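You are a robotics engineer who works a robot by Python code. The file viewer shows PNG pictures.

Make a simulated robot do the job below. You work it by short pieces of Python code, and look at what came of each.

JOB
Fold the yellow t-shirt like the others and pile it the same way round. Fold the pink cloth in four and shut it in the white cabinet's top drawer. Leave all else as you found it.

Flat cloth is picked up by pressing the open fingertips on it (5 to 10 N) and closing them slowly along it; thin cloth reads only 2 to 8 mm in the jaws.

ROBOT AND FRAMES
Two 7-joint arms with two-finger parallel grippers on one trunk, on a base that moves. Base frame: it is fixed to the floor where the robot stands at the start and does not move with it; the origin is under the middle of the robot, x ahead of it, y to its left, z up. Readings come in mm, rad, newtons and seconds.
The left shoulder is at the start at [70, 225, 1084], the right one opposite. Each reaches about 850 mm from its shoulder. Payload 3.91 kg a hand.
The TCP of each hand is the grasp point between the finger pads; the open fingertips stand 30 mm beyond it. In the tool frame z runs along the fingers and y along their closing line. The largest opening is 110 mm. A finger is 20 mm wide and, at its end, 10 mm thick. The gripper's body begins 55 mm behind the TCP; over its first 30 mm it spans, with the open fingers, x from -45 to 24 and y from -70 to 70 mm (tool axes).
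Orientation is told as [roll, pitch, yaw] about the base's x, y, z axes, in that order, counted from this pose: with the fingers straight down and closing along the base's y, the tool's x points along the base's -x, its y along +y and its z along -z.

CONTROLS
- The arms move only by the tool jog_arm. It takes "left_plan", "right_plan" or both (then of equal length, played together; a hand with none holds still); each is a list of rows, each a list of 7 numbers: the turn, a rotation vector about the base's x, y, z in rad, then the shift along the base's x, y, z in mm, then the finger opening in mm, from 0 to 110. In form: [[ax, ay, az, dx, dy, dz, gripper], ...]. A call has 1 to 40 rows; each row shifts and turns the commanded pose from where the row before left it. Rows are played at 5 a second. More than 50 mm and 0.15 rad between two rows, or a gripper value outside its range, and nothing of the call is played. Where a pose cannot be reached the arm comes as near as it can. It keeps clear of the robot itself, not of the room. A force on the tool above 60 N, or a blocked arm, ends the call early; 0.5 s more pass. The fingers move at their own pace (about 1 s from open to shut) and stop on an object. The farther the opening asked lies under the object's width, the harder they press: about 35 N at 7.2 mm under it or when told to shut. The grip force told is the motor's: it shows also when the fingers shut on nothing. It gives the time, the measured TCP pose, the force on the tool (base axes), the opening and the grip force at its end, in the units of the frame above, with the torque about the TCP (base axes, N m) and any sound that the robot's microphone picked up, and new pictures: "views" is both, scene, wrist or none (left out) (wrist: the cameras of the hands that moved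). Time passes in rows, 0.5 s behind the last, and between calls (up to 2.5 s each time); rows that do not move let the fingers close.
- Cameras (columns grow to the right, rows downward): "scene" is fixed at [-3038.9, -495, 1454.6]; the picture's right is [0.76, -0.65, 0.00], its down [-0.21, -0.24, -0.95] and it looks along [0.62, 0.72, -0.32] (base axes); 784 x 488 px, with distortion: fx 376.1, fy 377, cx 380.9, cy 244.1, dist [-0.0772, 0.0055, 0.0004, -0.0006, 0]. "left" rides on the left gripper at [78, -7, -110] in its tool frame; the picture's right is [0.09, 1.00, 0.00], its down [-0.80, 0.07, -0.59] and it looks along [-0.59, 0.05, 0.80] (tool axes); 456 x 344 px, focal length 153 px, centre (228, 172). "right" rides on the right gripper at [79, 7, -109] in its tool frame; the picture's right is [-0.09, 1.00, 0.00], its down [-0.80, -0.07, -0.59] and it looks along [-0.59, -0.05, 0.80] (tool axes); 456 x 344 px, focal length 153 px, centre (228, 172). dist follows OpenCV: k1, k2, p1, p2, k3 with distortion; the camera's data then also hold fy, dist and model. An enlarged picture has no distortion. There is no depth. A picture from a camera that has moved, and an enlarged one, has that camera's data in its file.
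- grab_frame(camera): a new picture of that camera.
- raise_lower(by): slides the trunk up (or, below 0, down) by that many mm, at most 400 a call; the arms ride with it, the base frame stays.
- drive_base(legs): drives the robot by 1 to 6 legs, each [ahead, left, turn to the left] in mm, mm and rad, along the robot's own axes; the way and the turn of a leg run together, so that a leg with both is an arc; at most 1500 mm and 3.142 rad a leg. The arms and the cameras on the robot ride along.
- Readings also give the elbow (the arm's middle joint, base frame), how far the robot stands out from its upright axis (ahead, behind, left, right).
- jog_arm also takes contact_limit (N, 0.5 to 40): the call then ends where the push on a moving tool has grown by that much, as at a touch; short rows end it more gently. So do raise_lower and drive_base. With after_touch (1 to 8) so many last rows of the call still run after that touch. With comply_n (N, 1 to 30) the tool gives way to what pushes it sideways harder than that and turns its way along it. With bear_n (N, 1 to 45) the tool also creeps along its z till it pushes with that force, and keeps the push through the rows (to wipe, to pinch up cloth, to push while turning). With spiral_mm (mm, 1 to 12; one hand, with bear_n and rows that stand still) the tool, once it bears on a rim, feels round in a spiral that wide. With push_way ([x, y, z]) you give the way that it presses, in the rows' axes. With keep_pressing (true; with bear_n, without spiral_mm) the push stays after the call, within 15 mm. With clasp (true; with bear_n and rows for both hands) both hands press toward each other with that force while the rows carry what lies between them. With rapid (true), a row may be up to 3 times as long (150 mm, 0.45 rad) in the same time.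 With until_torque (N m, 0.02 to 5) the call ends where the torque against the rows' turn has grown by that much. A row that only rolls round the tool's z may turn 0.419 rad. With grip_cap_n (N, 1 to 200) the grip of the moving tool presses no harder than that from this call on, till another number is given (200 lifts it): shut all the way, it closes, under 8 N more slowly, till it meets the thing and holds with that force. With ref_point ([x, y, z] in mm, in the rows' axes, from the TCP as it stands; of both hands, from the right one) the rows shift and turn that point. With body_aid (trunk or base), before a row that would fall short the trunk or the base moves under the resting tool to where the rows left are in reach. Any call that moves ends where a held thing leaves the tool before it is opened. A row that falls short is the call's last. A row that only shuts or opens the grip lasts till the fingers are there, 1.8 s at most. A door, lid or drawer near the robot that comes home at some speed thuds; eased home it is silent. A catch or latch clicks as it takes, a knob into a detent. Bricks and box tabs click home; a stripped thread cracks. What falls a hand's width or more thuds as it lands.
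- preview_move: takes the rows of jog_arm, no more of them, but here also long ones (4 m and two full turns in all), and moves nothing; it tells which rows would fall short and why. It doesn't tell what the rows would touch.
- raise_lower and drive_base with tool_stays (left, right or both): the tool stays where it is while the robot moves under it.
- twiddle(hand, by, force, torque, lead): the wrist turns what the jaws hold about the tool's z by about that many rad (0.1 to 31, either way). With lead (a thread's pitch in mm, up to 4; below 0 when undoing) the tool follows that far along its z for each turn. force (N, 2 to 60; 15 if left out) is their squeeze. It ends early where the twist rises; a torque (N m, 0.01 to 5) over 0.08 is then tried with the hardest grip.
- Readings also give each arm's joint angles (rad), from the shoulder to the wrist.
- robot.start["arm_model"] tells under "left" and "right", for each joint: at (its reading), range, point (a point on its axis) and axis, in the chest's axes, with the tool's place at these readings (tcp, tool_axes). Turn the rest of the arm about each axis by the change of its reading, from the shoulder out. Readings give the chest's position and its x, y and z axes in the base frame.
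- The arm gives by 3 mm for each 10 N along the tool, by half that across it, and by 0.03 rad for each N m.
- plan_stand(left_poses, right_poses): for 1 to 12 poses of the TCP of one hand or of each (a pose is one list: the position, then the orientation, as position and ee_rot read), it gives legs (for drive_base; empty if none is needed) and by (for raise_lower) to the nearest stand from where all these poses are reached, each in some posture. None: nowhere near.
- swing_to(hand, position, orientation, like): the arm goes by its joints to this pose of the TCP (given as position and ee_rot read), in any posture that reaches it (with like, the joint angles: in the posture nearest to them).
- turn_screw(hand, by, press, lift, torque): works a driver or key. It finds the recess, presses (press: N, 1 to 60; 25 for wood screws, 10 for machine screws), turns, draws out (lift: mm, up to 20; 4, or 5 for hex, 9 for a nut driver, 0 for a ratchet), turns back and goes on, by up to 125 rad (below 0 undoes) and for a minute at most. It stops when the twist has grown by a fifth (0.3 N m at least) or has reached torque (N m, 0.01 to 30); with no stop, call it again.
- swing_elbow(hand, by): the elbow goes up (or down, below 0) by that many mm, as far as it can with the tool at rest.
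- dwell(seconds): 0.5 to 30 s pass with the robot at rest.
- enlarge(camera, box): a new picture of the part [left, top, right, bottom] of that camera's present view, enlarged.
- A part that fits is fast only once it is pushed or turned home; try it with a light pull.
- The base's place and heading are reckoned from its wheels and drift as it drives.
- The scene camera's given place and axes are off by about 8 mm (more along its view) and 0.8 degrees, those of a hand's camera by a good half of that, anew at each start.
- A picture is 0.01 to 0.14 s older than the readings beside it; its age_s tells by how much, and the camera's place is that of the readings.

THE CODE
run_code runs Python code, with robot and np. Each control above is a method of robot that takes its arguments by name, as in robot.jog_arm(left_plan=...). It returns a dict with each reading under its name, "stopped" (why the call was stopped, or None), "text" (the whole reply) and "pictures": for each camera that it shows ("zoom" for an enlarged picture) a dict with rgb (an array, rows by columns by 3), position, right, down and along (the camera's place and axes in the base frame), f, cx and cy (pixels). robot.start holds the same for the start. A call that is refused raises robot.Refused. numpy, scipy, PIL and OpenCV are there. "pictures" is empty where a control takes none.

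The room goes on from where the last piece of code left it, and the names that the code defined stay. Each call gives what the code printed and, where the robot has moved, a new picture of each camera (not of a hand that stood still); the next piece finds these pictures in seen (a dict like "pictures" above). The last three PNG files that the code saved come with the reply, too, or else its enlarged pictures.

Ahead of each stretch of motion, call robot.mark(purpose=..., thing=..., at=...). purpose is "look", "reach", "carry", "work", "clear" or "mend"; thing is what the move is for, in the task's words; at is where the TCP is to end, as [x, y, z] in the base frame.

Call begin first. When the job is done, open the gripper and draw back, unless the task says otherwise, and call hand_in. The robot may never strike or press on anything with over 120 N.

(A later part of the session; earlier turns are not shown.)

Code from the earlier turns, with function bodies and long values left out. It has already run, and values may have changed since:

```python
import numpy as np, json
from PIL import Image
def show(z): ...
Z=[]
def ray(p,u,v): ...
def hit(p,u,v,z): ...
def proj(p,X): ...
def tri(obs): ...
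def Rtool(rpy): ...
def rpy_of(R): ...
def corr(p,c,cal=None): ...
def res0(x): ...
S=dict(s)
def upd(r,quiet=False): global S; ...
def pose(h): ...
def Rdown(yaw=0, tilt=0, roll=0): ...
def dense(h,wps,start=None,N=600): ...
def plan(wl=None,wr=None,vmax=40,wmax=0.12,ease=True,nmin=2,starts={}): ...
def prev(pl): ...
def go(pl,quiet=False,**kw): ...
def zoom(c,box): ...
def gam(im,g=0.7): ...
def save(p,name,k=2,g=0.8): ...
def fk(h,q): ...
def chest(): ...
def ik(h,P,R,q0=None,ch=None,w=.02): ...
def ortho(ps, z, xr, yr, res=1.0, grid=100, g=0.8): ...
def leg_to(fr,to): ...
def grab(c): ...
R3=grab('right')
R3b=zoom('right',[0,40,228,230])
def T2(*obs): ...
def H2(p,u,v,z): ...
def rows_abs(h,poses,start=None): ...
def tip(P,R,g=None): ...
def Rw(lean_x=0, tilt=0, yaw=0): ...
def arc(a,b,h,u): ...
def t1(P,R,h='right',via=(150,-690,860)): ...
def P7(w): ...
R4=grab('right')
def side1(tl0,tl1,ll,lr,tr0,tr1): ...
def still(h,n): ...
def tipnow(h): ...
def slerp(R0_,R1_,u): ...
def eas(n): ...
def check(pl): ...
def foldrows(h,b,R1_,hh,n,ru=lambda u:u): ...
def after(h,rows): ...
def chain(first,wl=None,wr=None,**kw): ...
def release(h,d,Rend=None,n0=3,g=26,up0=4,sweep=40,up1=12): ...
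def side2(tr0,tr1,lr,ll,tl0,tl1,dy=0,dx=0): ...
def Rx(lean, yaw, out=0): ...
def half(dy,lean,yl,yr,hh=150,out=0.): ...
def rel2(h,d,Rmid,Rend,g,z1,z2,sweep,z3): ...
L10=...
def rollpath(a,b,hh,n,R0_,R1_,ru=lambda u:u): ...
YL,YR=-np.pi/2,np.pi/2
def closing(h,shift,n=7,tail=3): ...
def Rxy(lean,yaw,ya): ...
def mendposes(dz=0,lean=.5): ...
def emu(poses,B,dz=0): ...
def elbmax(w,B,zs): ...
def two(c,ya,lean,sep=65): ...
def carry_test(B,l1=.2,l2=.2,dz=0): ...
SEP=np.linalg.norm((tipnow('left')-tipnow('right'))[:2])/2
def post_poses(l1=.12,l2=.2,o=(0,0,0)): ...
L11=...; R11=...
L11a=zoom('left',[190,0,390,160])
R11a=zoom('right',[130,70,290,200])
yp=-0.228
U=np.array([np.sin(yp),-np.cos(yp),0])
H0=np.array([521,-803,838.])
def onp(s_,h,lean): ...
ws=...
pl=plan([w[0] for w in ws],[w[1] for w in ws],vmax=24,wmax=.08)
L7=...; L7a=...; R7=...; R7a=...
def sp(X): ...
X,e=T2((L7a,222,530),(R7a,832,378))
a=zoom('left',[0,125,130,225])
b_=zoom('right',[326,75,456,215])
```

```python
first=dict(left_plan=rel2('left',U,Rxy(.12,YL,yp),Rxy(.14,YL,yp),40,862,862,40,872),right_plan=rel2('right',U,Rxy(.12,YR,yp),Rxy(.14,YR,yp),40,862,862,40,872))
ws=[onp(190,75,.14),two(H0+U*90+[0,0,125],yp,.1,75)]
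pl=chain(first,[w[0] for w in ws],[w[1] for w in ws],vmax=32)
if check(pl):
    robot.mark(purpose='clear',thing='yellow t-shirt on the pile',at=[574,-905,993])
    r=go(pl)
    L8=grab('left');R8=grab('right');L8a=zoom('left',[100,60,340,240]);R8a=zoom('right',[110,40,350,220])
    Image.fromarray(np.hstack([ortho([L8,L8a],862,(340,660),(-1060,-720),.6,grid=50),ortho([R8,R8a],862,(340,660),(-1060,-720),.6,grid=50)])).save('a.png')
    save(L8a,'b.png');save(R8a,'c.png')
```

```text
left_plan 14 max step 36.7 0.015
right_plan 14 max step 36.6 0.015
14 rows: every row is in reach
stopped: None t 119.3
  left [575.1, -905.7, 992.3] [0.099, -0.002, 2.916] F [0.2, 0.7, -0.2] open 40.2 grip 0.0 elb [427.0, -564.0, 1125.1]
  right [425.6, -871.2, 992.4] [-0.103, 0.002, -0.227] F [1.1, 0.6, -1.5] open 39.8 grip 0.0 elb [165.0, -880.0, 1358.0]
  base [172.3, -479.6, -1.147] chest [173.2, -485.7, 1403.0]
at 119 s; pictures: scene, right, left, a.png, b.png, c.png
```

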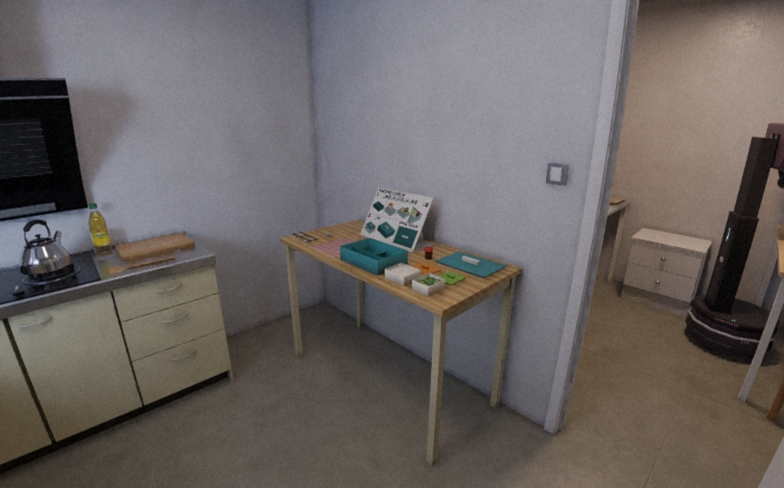

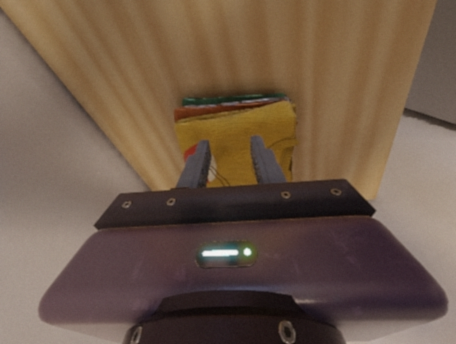

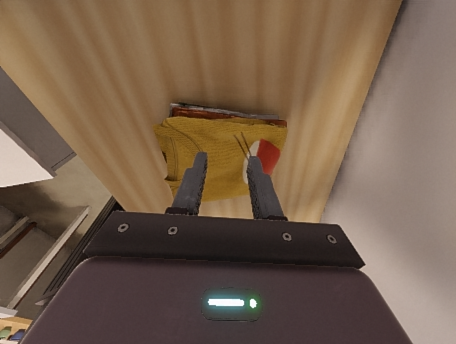

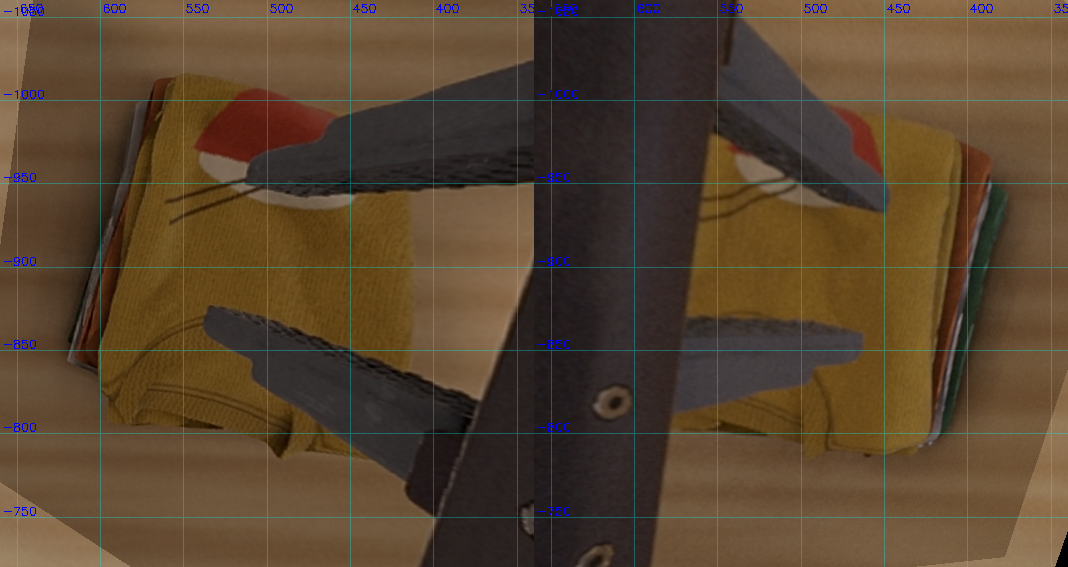

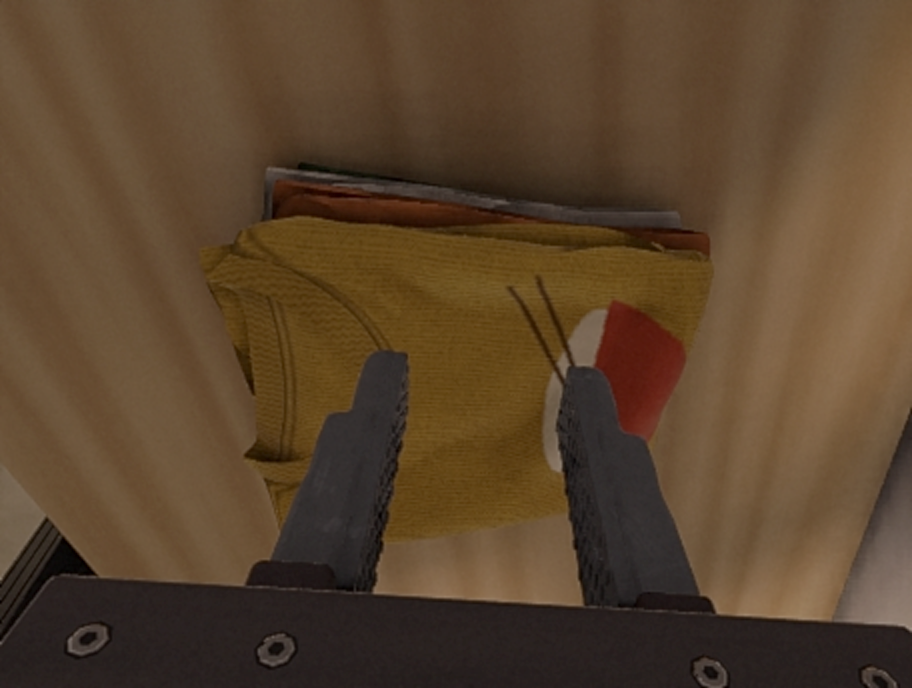

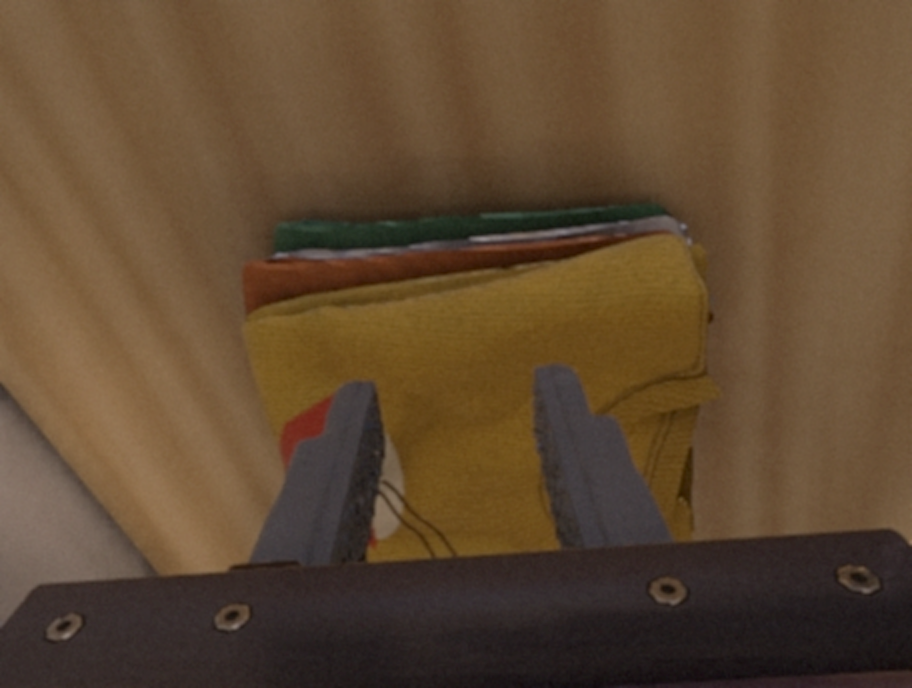

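```python
for nm,o_ in (('collar tip R',((L8a,245,455),(R8a,719,391))),('bowl edge',((L8a,553,470),(R8a,389,437)))):
    X,e=T2(*o_);print(nm,X,e,sp(X))
a=zoom('left',[150,105,230,200]);b_=zoom('right',[235,90,315,190])
save(a,'a.png');save(b_,'b.png')
Image.fromarray(np.vstack([np.hstack([ortho([L8,L8a,a],zz,(410,620),(-900,-760),.4,grid=20,g=.6),ortho([R8,R8a,b_],zz,(410,620),(-900,-760),.4,grid=20,g=.6)]) for zz in (865,880)])).save('c.png')
```

```text
collar tip R [ 493.9 -786.1  862.4] [0.4, 0.4] s=-10 side=-30 h=24
bowl edge [ 468.9 -932.5  881.4] [3.6, 3.6] s=138 side=-21 h=43
at 119 s; pictures: a.png, b.png, c.png
```

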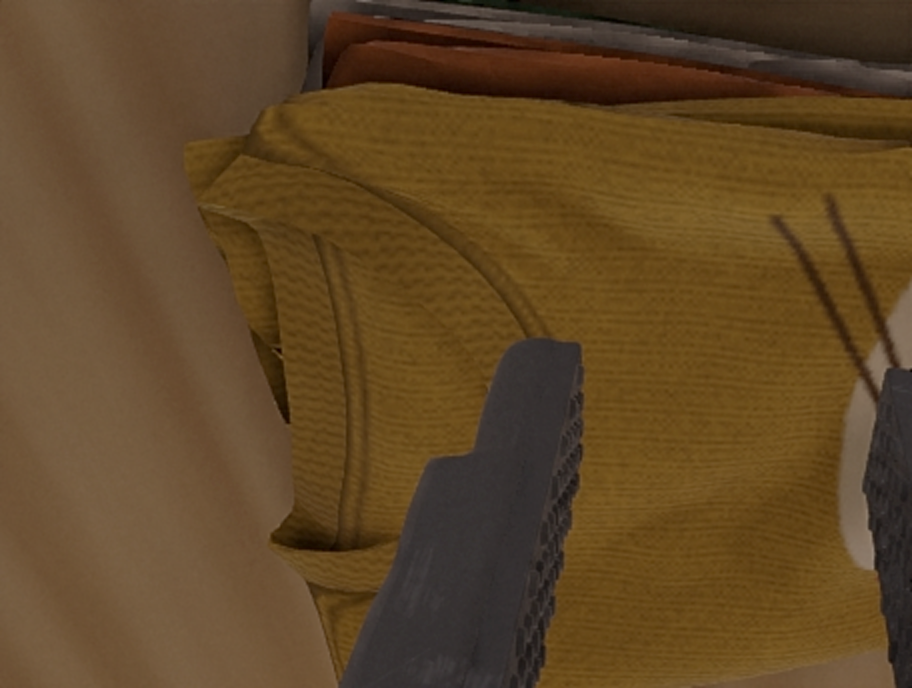

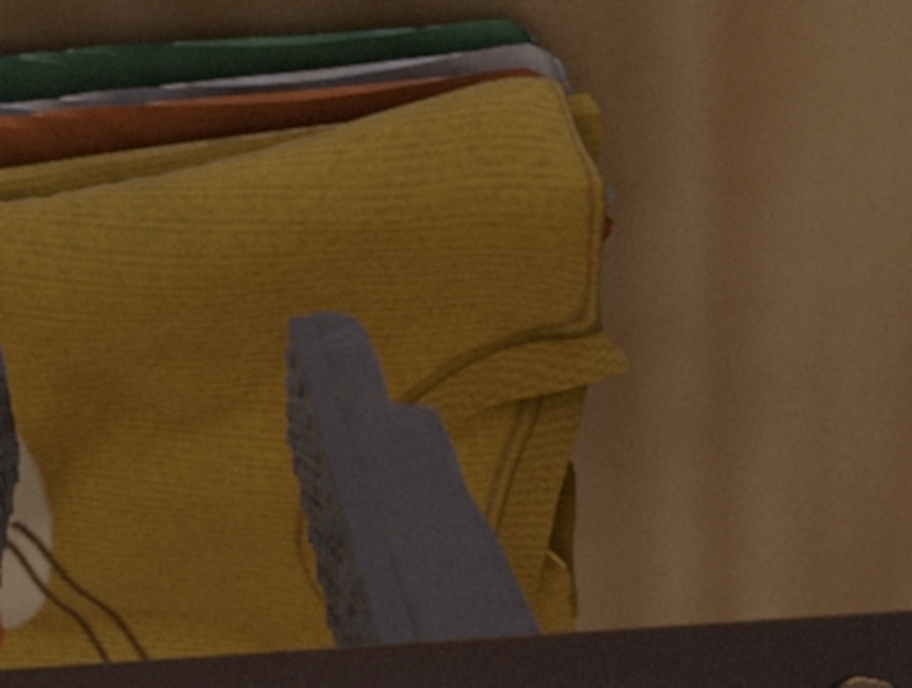

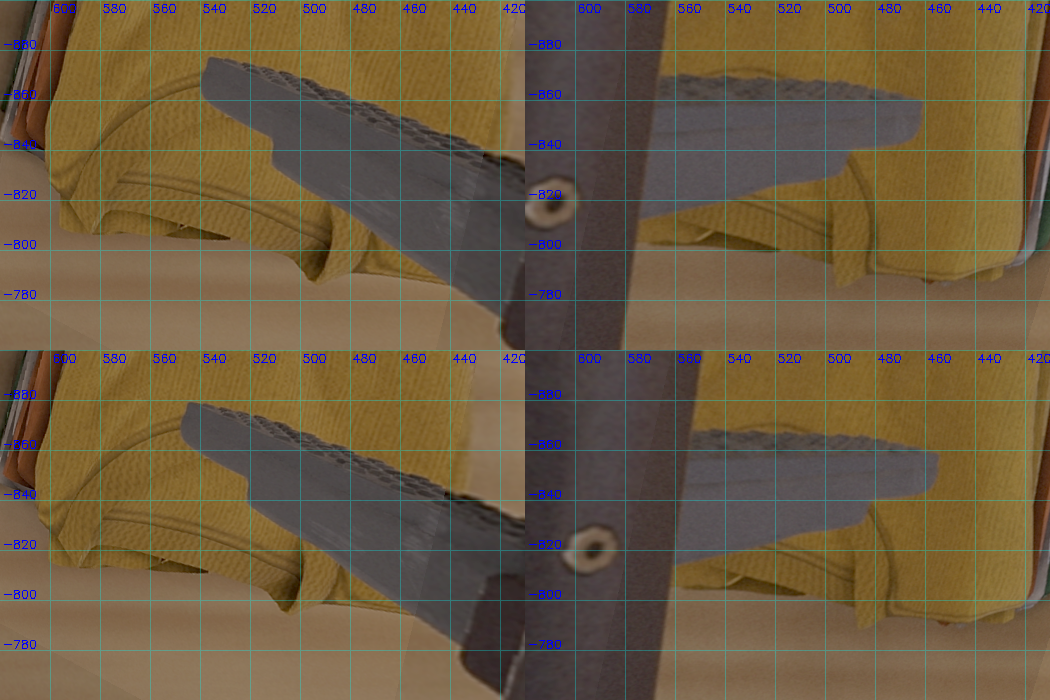

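```python
print('leg foot',hit(L10,135,52,0) if 0 else '')
Image.fromarray(np.hstack([ortho([R3,R3b],785,(-620,-200),(-1000,-560),.8,grid=50),ortho([R4],785,(-620,-200),(-1000,-560),.8,grid=50)])).save('a.png')
print('leg',hit(L7,0,0,0) if 0 else '', hit(Z[1],655,442,0))
def two2(c,lean,sep): return two(c,0,lean,sep)
def pinktest(B,dz,sep=54):
    Lp=[tip((-300,-700,900),Rw(0,.15)),tip((-498,-652,800),Rw(0,.08)),tip((-485,-652,783),Rw(0,.08))];Rp=[tip((-520,-850,900),Rw(0,.15)),tip((-498,-880,800),Rw(0,.03)),tip((-485,-880,783),Rw(0,.03))]
    for u in np.linspace(0,1,5)[1:]:
        Lp.append(tip(arc((-485,-652,783),(-300,-652,797),85,u),Rw(.4*u,.08+.12*u)));Rp.append(tip(arc((-485,-880,783),(-300,-880,797),85,u),Rw(.3*u,.03+.4*u)))
    Lp.append(tip((-255,-652,800),Rw(.05,.15)));Rp.append(tip((-255,-880,800),Rw(0,.4)))
    Lp.append(tip((-200,-740,880),Rw(0,.15,-.6)));Rp.append(tip((-430,-850,880),Rw(0,.2,.6)))
    for w in (two2((-327,-872,785),0,sep),two2((-327,-770,880),.2,sep),two2((-327,-680,800),.5,sep),two2((-327,-630,805),.1,sep)):
        Lp.append(w[0]);Rp.append(w[1])
    print(B,dz,sep);prev(dict(left_plan=rows_abs('left',emu(Lp,B,dz)),right_plan=rows_abs('right',emu(Rp,B,dz))))
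pinktest((-350,-330,-1.571),-100);pinktest((-350,-330,-1.571),-70,60)
```

```text
leg foot 
leg  [-463.3 -652.7    0. ]
(-350, -330, -1.571) -100 54
13 rows: left hand would fall short: row 1, 2, 3, 4, 5, 6, 7, 8 (row 1: the arm would meet the robot's body; short by 81.0 mm and 0.75 rad; another posture of the arm reaches the last pose; with body_aid the robot looks for a place from which the rows are in reach)
right hand would fall short: row 6 (row 6: the arm would meet the other arm; short by 6.0 mm and 0.017 rad; another posture of the arm reaches the last pose; with body_aid the robot looks for a place from which the rows are in reach)
(-350, -330, -1.571) -70 60
13 rows: left hand would fall short: row 1, 2, 3, 4, 5, 6, 7, 9 (row 1: the arm would meet the robot's body; short by 71.0 mm and 0.681 rad; another posture of the arm reaches the last pose; with body_aid the robot looks for a place from which the rows are in reach)
right hand would fall short: row 6 (row 6: the arm would meet the other arm; short by 6.0 mm and 0.017 rad; another posture of the arm reaches the last pose; with body_aid the robot looks for a place from which the rows are in reach)
at 119 s; pictures: scene, a.png
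```

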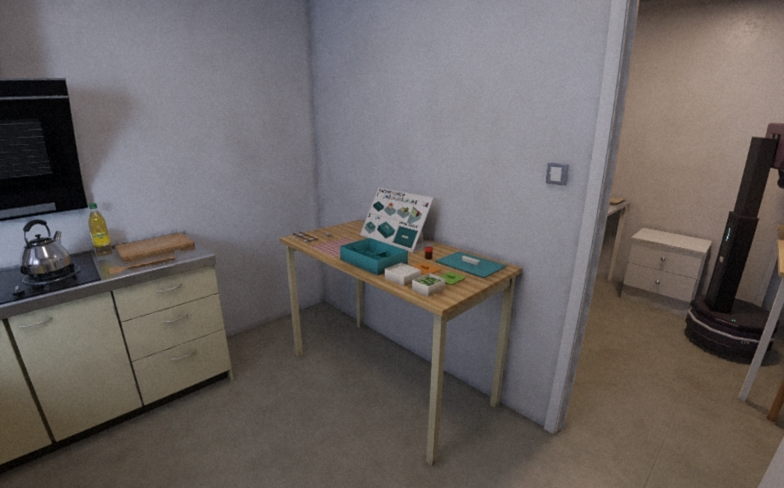

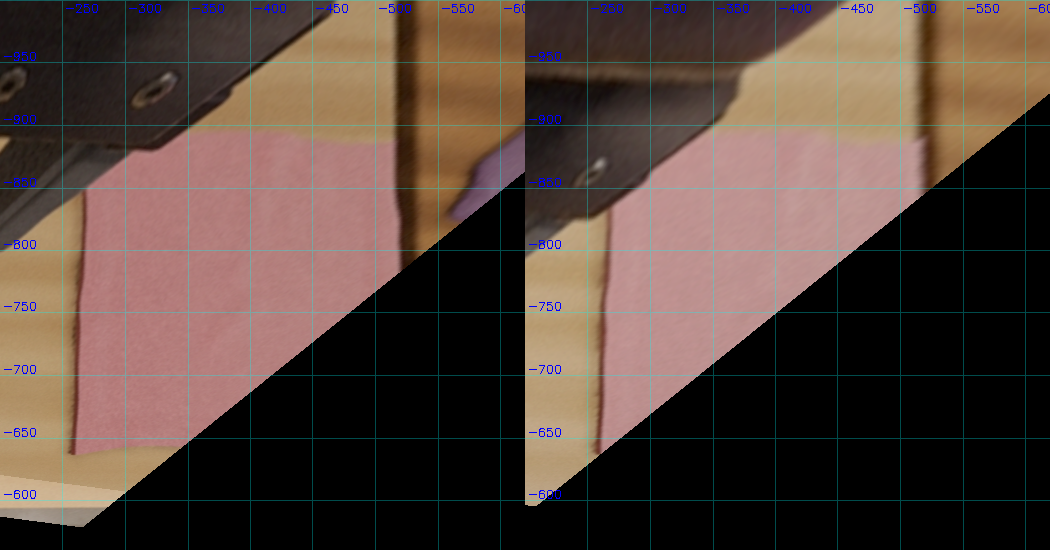

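```python
def body(a,l,z):
    b=S['robot x, y, heading'];c,s_=np.cos(b[2]),np.sin(b[2]);return np.array([b[0]+a*c-l*s_,b[1]+a*s_+l*c,z])
hd=S['robot x, y, heading'][2]
wl=[tip(body(430,160,962),Rdown(hd-1.15,.1),36),tip(body(350,70,955),Rdown(hd,.1),32)]
wr=[tip(body(480,-40,962),Rdown(hd+.45,.12),36),tip(body(480,-160,960),Rdown(hd,.15),32)]
pl=plan(wl,wr,vmax=40,wmax=.14)
if check(pl):
    robot.mark(purpose='reach',thing='pink cloth',at=[-498,-880,815])
    r=go(pl)
    r=upd(robot.drive_base(legs=[leg_to(S['robot x, y, heading'],(-350,-325,-1.571))]))
    L12=grab('left');R12=grab('right');L12a=zoom('left',[40,50,300,245]);R12a=zoom('right',[170,0,430,195])
    Image.fromarray(np.hstack([ortho([L12,L12a],784,(-600,-200),(-980,-560),.7,grid=50),ortho([R12,R12a],784,(-600,-200),(-980,-560),.7,grid=50)])).save('a.png')
    save(L12a,'b.png');save(R12a,'c.png')
```

```text
left_plan 17 max step 19.5 0.146
right_plan 17 max step 15.4 0.069
17 rows: left hand would fall short: row 13, 14, 15, 16, 17 (row 13: the arm would meet the robot's body; short by 15.0 mm and 0.14 rad; another posture of the arm reaches the last pose; with body_aid the robot looks for a place from which the rows are in reach)
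at 119 s; pictures: scene
```

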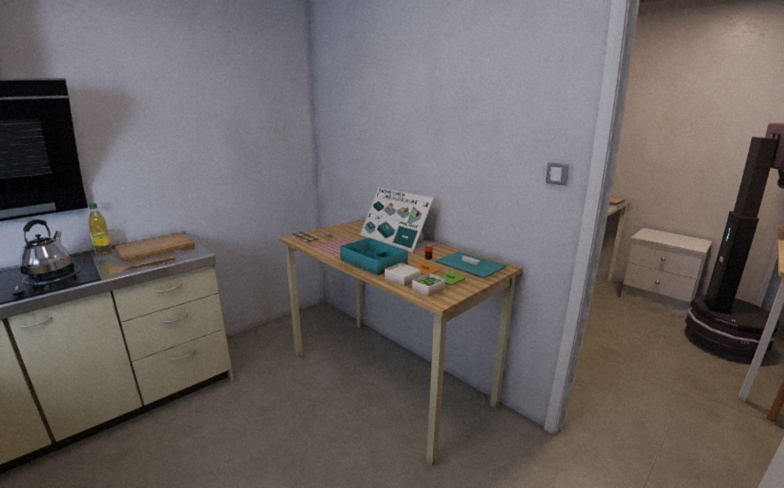

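```python
wl=[tip(body(430,160,950),Rdown(hd-1.15,.1),36),tip(body(350,50,925),Rdown(hd,.13),32)]
wr=[tip(body(480,-40,962),Rdown(hd+.45,.12),36),tip(body(490,-165,955),Rdown(hd,.15),32)]
pl=plan(wl,wr,vmax=40,wmax=.14)
if check(pl):
    robot.mark(purpose='reach',thing='pink cloth',at=[-498,-880,815])
    r=go(pl)
    r=upd(robot.drive_base(legs=[leg_to(S['robot x, y, heading'],(-350,-325,-1.571))]))
    L12=grab('left');R12=grab('right');L12a=zoom('left',[40,50,300,245]);R12a=zoom('right',[170,0,430,195])
    Image.fromarray(np.hstack([ortho([L12,L12a],784,(-600,-200),(-980,-560),.7,grid=50),ortho([R12,R12a],784,(-600,-200),(-980,-560),.7,grid=50)])).save('a.png')
    save(L12a,'b.png');save(R12a,'c.png')
```

```text
left_plan 17 max step 20.0 0.146
right_plan 17 max step 15.9 0.069
17 rows: left hand would fall short: row 14, 15, 16, 17 (row 14: the arm would meet the robot's body; short by 19.0 mm and 0.14 rad; another posture of the arm reaches the last pose; with body_aid the robot looks for a place from which the rows are in reach)
at 119 s; pictures: scene
```

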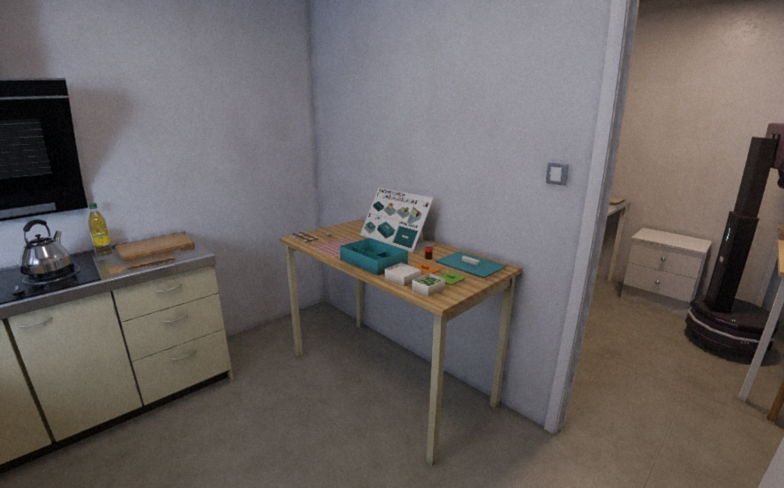

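```python
np.set_printoptions(precision=2,suppress=True,linewidth=160)
print(S['left_joint angles'],S['right_joint angles'])
q=None
for w in wl:
    q,e,pts=ik('left',w[0],w[1],q);print(q,e,pts[3])
for A,Bp,t in (((430,160,935),(350,50,905),.13),((450,170,945),(390,60,925),.25),((430,200,945),(350,110,915),.2)):
    wl=[tip(body(*A),Rdown(hd-1.15,t*.8),36),tip(body(*Bp),Rdown(hd,t),32)]
    pl=plan(wl,wr,vmax=40,wmax=.14);prev(pl)
```

```text
[0.316, -0.087, 0.093, 1.477, -0.319, -1.716, -1.97] [1.438, -0.124, -1.918, 1.196, -1.258, -0.101, 1.995]
[-0.08 -0.05 -0.11  1.89  0.13 -1.76 -1.17] 2.6981663274577797e-05 [ 387.03 -457.19 1102.82]
[-0.02  0.28 -0.9   1.94  0.75 -1.65  0.18] 7.094231459281791e-05 [ 470.75 -431.47 1110.21]
17 rows: every row is in reach
17 rows: every row is in reach
17 rows: every row is in reach
at 119 s; pictures: scene
```

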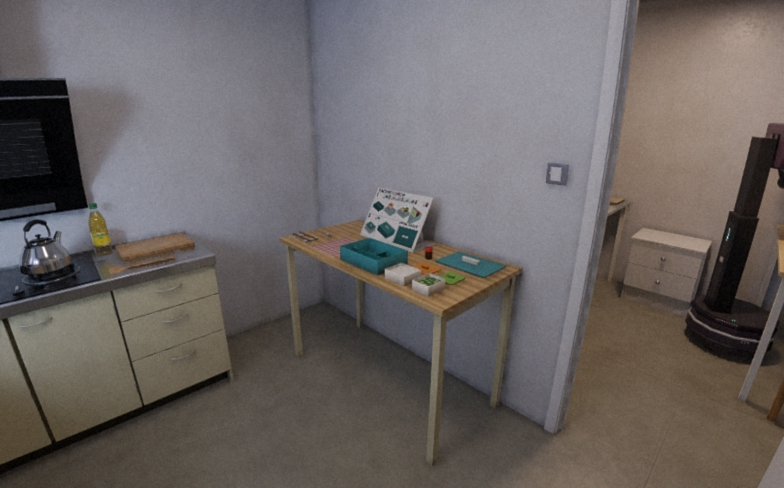

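```python
np.set_printoptions(precision=1,suppress=True,linewidth=160)
wl=[tip(body(450,170,945),Rdown(hd-1.15,.2),36),tip(body(390,60,925),Rdown(hd,.25),32)]
pl=plan(wl,wr,vmax=40,wmax=.14)
if check(pl):
    robot.mark(purpose='reach',thing='pink cloth',at=[-498,-880,815])
    r=go(pl)
    r=upd(robot.drive_base(legs=[leg_to(S['robot x, y, heading'],(-350,-325,-1.571))]))
    L12=grab('left');R12=grab('right');L12a=zoom('left',[20,20,300,230]);R12a=zoom('right',[170,0,430,195])
    Image.fromarray(np.hstack([ortho([L12,L12a],784,(-600,-200),(-980,-560),.7,grid=50),ortho([R12,R12a],784,(-600,-200),(-980,-560),.7,grid=50)])).save('a.png')
    save(L12a,'b.png');save(R12a,'c.png')
```

```text
left_plan 17 max step 20.0 0.147
right_plan 17 max step 15.9 0.068
17 rows: every row is in reach
stopped: None t 124.1
  left [382.8, -804.2, 954.3] [0.0, -0.25, -1.145] F [1.1, 1.2, -1.1] open 31.2 grip 0.1 elb [463.0, -439.0, 1109.0]
  right [221.6, -990.0, 984.8] [0.003, -0.148, -1.145] F [0.9, 1.3, -0.3] open 30.8 grip 0.1 elb [-64.0, -928.0, 1350.0]
  base [172.3, -479.6, -1.147] chest [170.8, -485.3, 1402.7]
stopped: None t 127.8
  left [-274.2, -716.1, 954.5] [0.002, -0.249, -1.567] F [1.0, 0.7, -0.6] open 31.2 grip 0.0 elb [-50.0, -416.0, 1109.0]
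  right [-497.7, -819.4, 985.0] [0.004, -0.148, -1.569] F [1.7, -1.2, -0.3] open 30.8 grip 0.0 elb [-732.0, -646.0, 1350.0]
  base [-336.9, -334.5, -1.571] chest [-336.9, -338.1, 1402.7]
at 128 s; pictures: scene, right, left, a.png, b.png, c.png
```

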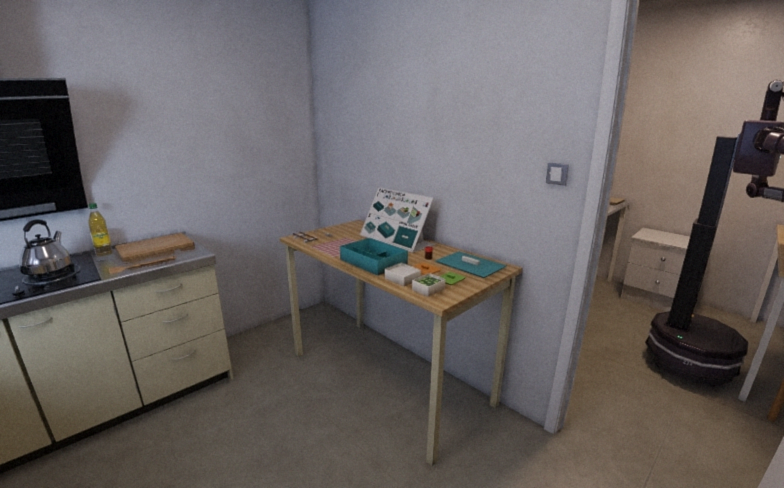

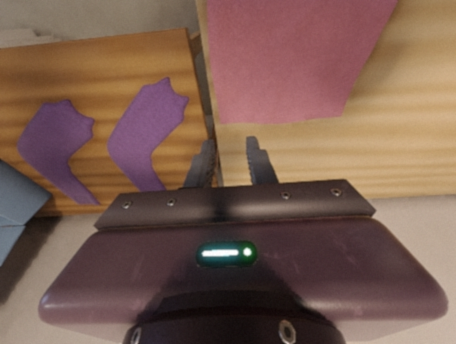

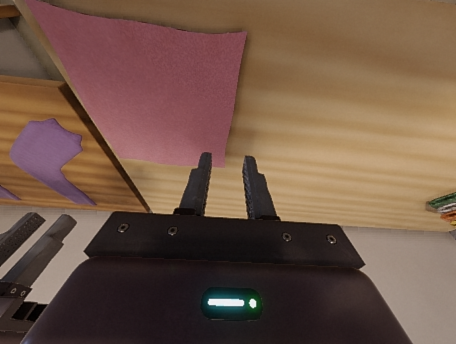

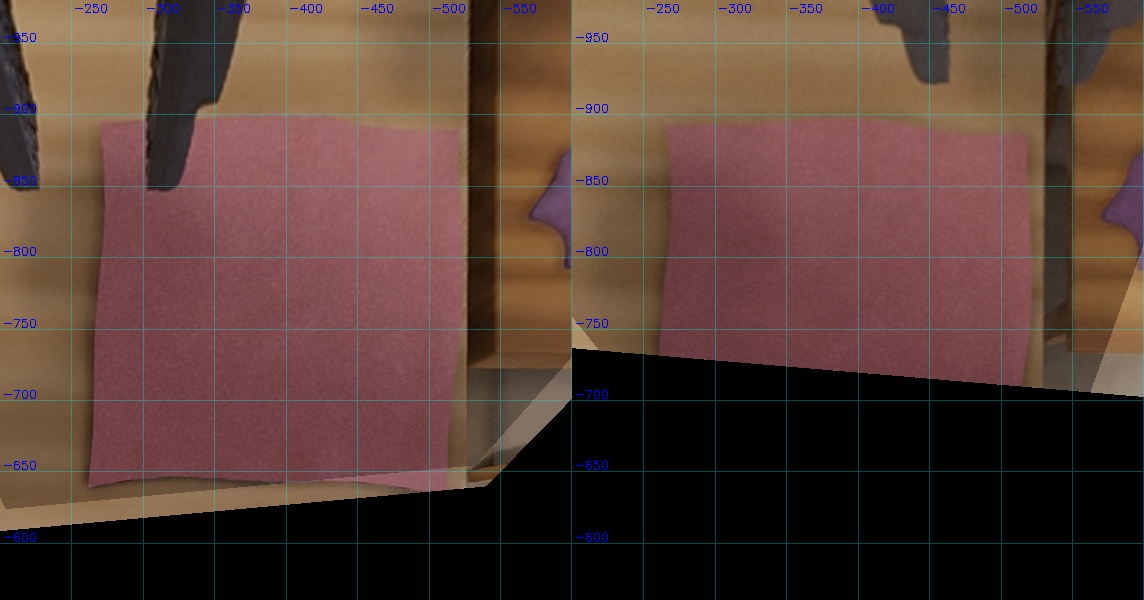

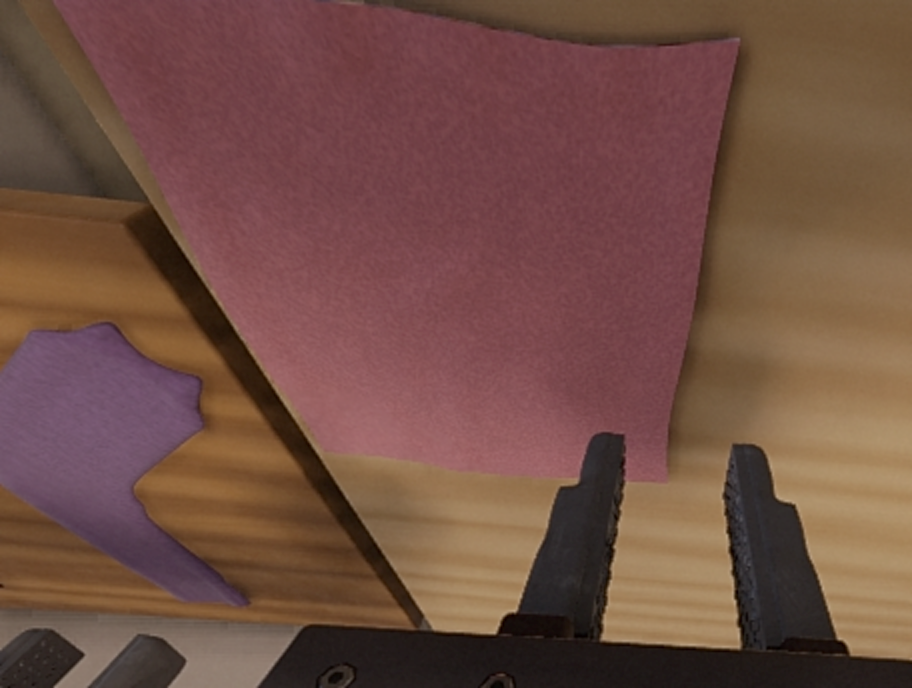

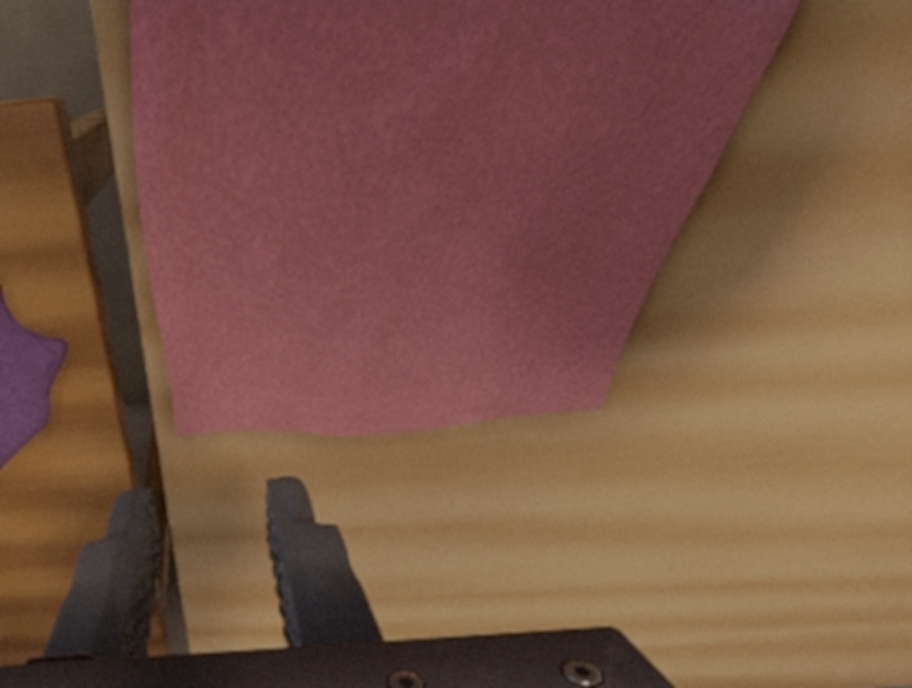

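```python
print('corners',[tri([(L12a,u/2,v/2),(R12a,u2/2,v2/2)]) for u,v,u2,v2 in((667,481,604,407),(322,452,176,434))],hit(L12,247,32,785),hit(L12,42,2,785))
def pinktest(dz,tl=.08,ll=.45,lr=.35,sep=54):
    Lp=[tip((-400,-680,850),Rw(0,.15)),tip((-490,-650,800),Rw(0,tl)),tip((-490,-650,781),Rw(0,tl))];Rp=[tip((-500,-860,860),Rw(0,.1)),tip((-496,-874,800),Rw(0,.03)),tip((-496,-874,781),Rw(0,.03))]
    for u in np.linspace(0,1,7)[1:]:
        Lp.append(tip(arc((-477,-650,783),(-302,-654,799),80,u),Rw(ll*u,tl+(.2-tl)*u)));Rp.append(tip(arc((-483,-874,783),(-307,-879,800),80,u),Rw(lr*u,.03+.37*u)))
    Lp.append(tip((-260,-654,800),Rw(.05,.15)));Rp.append(tip((-265,-879,800),Rw(0,.35)))
    Lp.append(tip((-200,-740,880),Rw(0,.15,-.6)));Rp.append(tip((-430,-850,880),Rw(0,.2,.6)))
    for w in (two2((-329,-872,785),0,sep),two2((-329,-770,880),.2,sep),two2((-329,-680,800),.5,sep),two2((-329,-630,805),.1,sep)):
        Lp.append(w[0]);Rp.append(w[1])
    B=S['robot x, y, heading']
    print(dz);prev(dict(left_plan=rows_abs('left',emu(Lp,B,dz)),right_plan=rows_abs('right',emu(Rp,B,dz))))
for dz in (0,-50,-90): pinktest(dz)
```

```text
corners [(array([-269.5, -888. ,  789.2]), [1.3, 1.3]), (array([-517.6, -882.7,  789.4]), [0.5, 0.5])] [-261.8 -640.1  785. ] [-493. -637.  785.]
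0
15 rows: left hand would fall short: row 2, 3 (row 2: the arm would meet the robot's body; short by 22.0 mm and 0.017 rad; another posture of the arm reaches the last pose; with body_aid the robot looks for a place from which the rows are in reach)
right hand would fall short: row 9 (row 9: the arm would meet the robot's body; short by 25.0 mm and 0.052 rad; another posture of the arm reaches the last pose; with body_aid the robot looks for a place from which the rows are in reach)
-50
15 rows: left hand would fall short: row 2, 3 (row 2: the arm would meet the robot's body; short by 12.0 mm and 0.0 rad; another posture of the arm reaches the last pose; with body_aid the robot looks for a place from which the rows are in reach)
-90
15 rows: left hand would fall short: row 2, 3, 8 (row 2: the arm would meet the robot's body; short by 12.0 mm and 0.0 rad; another posture of the arm reaches the last pose; with body_aid the robot looks for a place from which the rows are in reach)
at 128 s; pictures: scene
```

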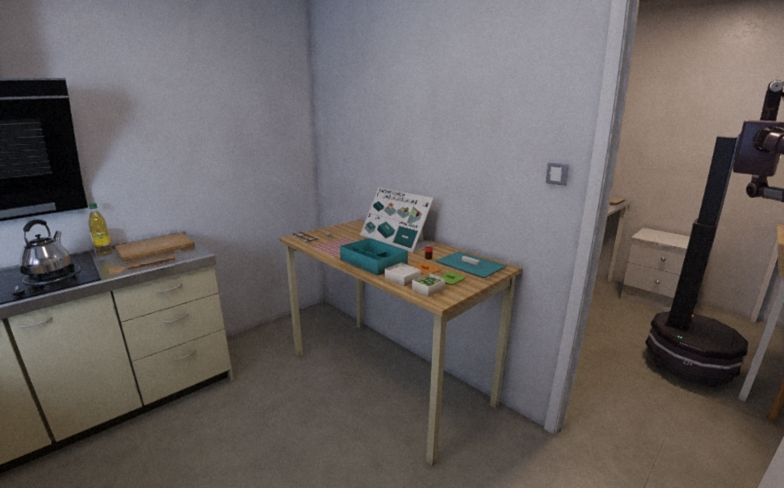

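```python
pinktest(-55,.14);pinktest(-55,.18)
robot.mark(purpose='reach',thing='pink cloth, right corners',at=[-496,-874,815])
r=upd(robot.raise_lower(by=-55))
wl=[tip((-420,-670,840),Rw(0,.2),32),tip((-482,-652,815),Rw(0,.16),32),tip((-489,-650,799),Rw(0,.15),32)]
wr=[tip((-497,-855,860),Rw(0,.1),32),tip((-496,-871,818),Rw(0,.04),32),tip((-495,-873,798),Rw(0,.03),32)]
pl=plan(wl,wr,vmax=38)
if check(pl):
    r=go(pl)
    L10=grab('left');R10=grab('right');L10a=zoom('left',[128,70,328,220]);R10a=zoom('right',[128,40,328,190]);
    Image.fromarray(np.hstack([ortho([L10,L10a],785,(-560,-400),(-720,-590),.3,grid=20),ortho([R10,R10a],785,(-560,-400),(-930,-800),.3,grid=20)])).save('a.png')
    save(L10a,'b.png');save(R10a,'c.png')
```

```text
-55
15 rows: every row is in reach
-55
15 rows: every row is in reach
stopped: None t 129.0
  left [-273.1, -716.0, 900.0] [0.0, -0.249, -1.567] F [0.8, 0.0, -1.3] open 31.2 grip 0.1 elb [-50.0, -416.0, 1054.0]
  right [-496.9, -819.7, 930.4] [0.003, -0.15, -1.567] F [1.3, 0.4, -1.9] open 30.8 grip 0.0 elb [-732.0, -646.0, 1296.0]
  base [-336.9, -334.5, -1.571] chest [-336.1, -338.3, 1347.8]
left_plan 8 max step 43.3 0.023
right_plan 8 max step 24.7 0.037
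8 rows: every row is in reach
stopped: None t 132.9
  left [-489.2, -646.1, 828.5] [0.0, -0.15, -1.571] F [0.1, 0.5, -1.0] open 31.2 grip 0.1 elb [-162.0, -466.0, 1059.0]
  right [-494.2, -872.4, 827.4] [0.002, -0.026, -1.569] F [1.4, -0.5, -1.6] open 30.8 grip 0.1 elb [-648.0, -671.0, 1240.0]
  base [-336.9, -334.5, -1.571] chest [-337.1, -338.7, 1348.1]
at 133 s; pictures: scene, right, left, a.png, b.png, c.png
```

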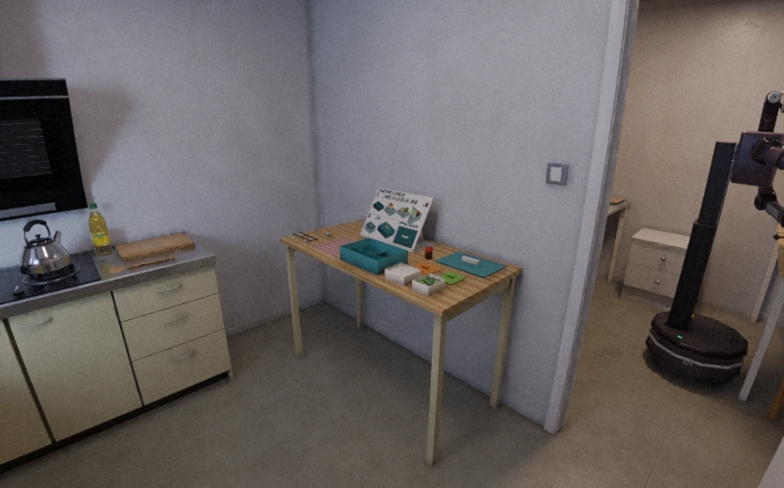

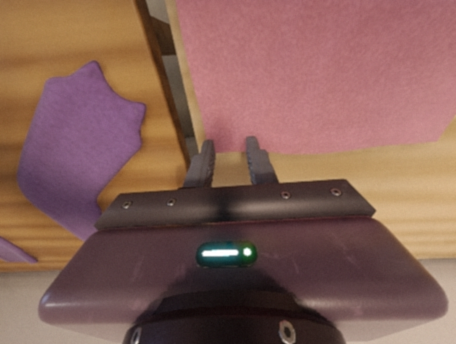

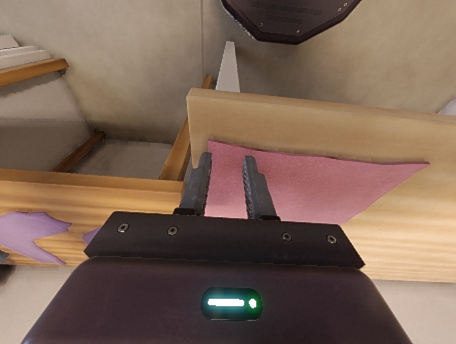

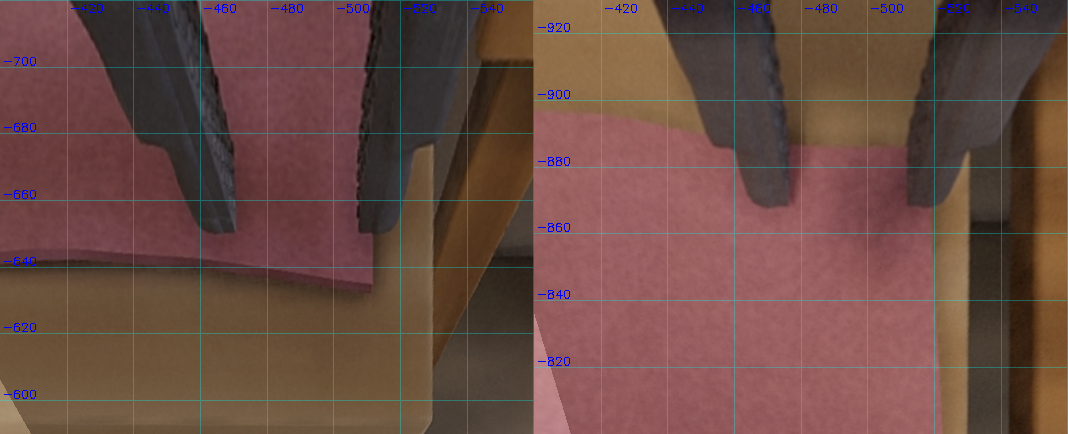

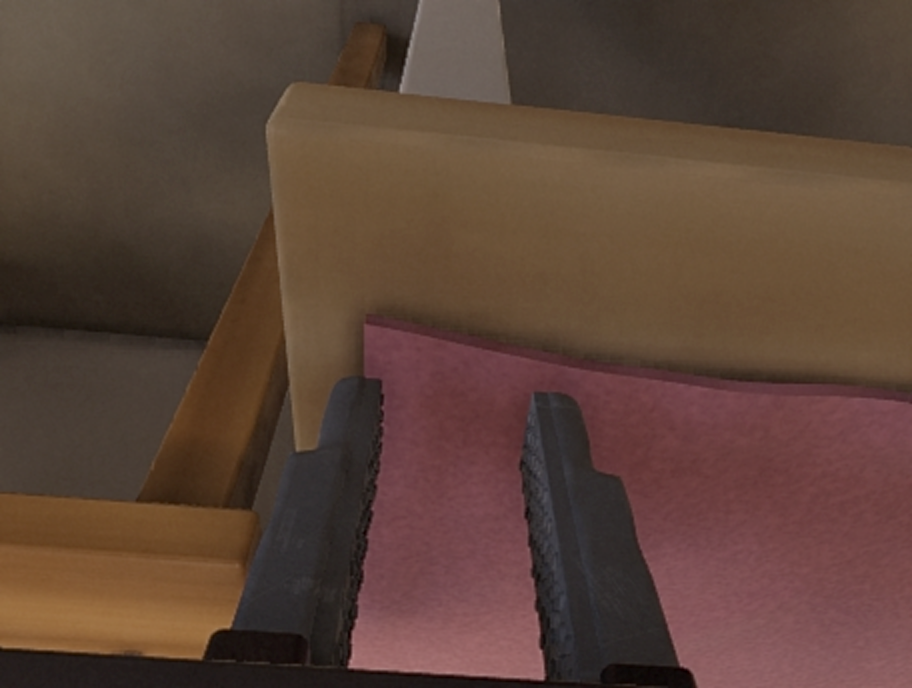

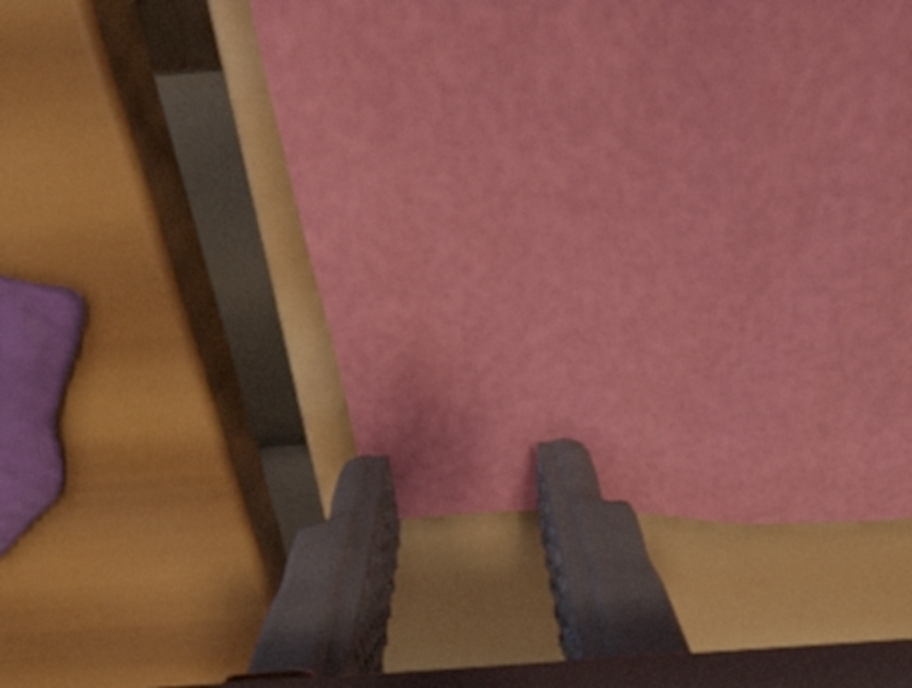

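```python
r=go(dict(left_plan=still('left',8),right_plan=still('right',8)),bear_n=7)
if min(S['left_contact_force'][2],S['right_contact_force'][2])>4:
    r=go(dict(left_plan=closing('left',(12,0,0),7),right_plan=closing('right',(12,0,0),7)),bear_n=7)
L6=zoom('left',[128,70,328,220]);R6=zoom('right',[128,60,328,210]);save(L6,'a.png');save(R6,'b.png')
print(tipnow('left'),tipnow('right'))
```

```text
stopped: None t 134.7
  left [-489.6, -649.0, 814.0] [0.002, -0.15, -1.571] F [0.0, 2.1, 6.9] open 30.8 grip 0.1 elb [-167.0, -467.0, 1060.0]
  right [-494.3, -872.9, 813.4] [0.002, -0.028, -1.567] F [0.3, -1.0, 7.4] open 30.8 grip 0.0 elb [-639.0, -670.0, 1232.0]
  base [-336.9, -334.5, -1.571] chest [-336.3, -336.4, 1348.2]
stopped: None t 137.1
  left [-479.9, -649.6, 814.0] [-0.009, -0.154, -1.566] F [-1.4, 0.7, 8.7] open 3.5 grip 35.3 elb [-157.0, -463.0, 1057.0]
  right [-483.4, -873.3, 813.5] [0.0, -0.028, -1.574] F [-1.3, 0.5, 5.4] open 3.9 grip 32.5 elb [-631.0, -671.0, 1230.0]
  base [-336.9, -334.5, -1.571] chest [-337.1, -336.7, 1348.2]
[-480.1 -654.2  784.4] [-483.4 -874.1  783.5]
at 137 s; pictures: scene, right, left, a.png, b.png
```

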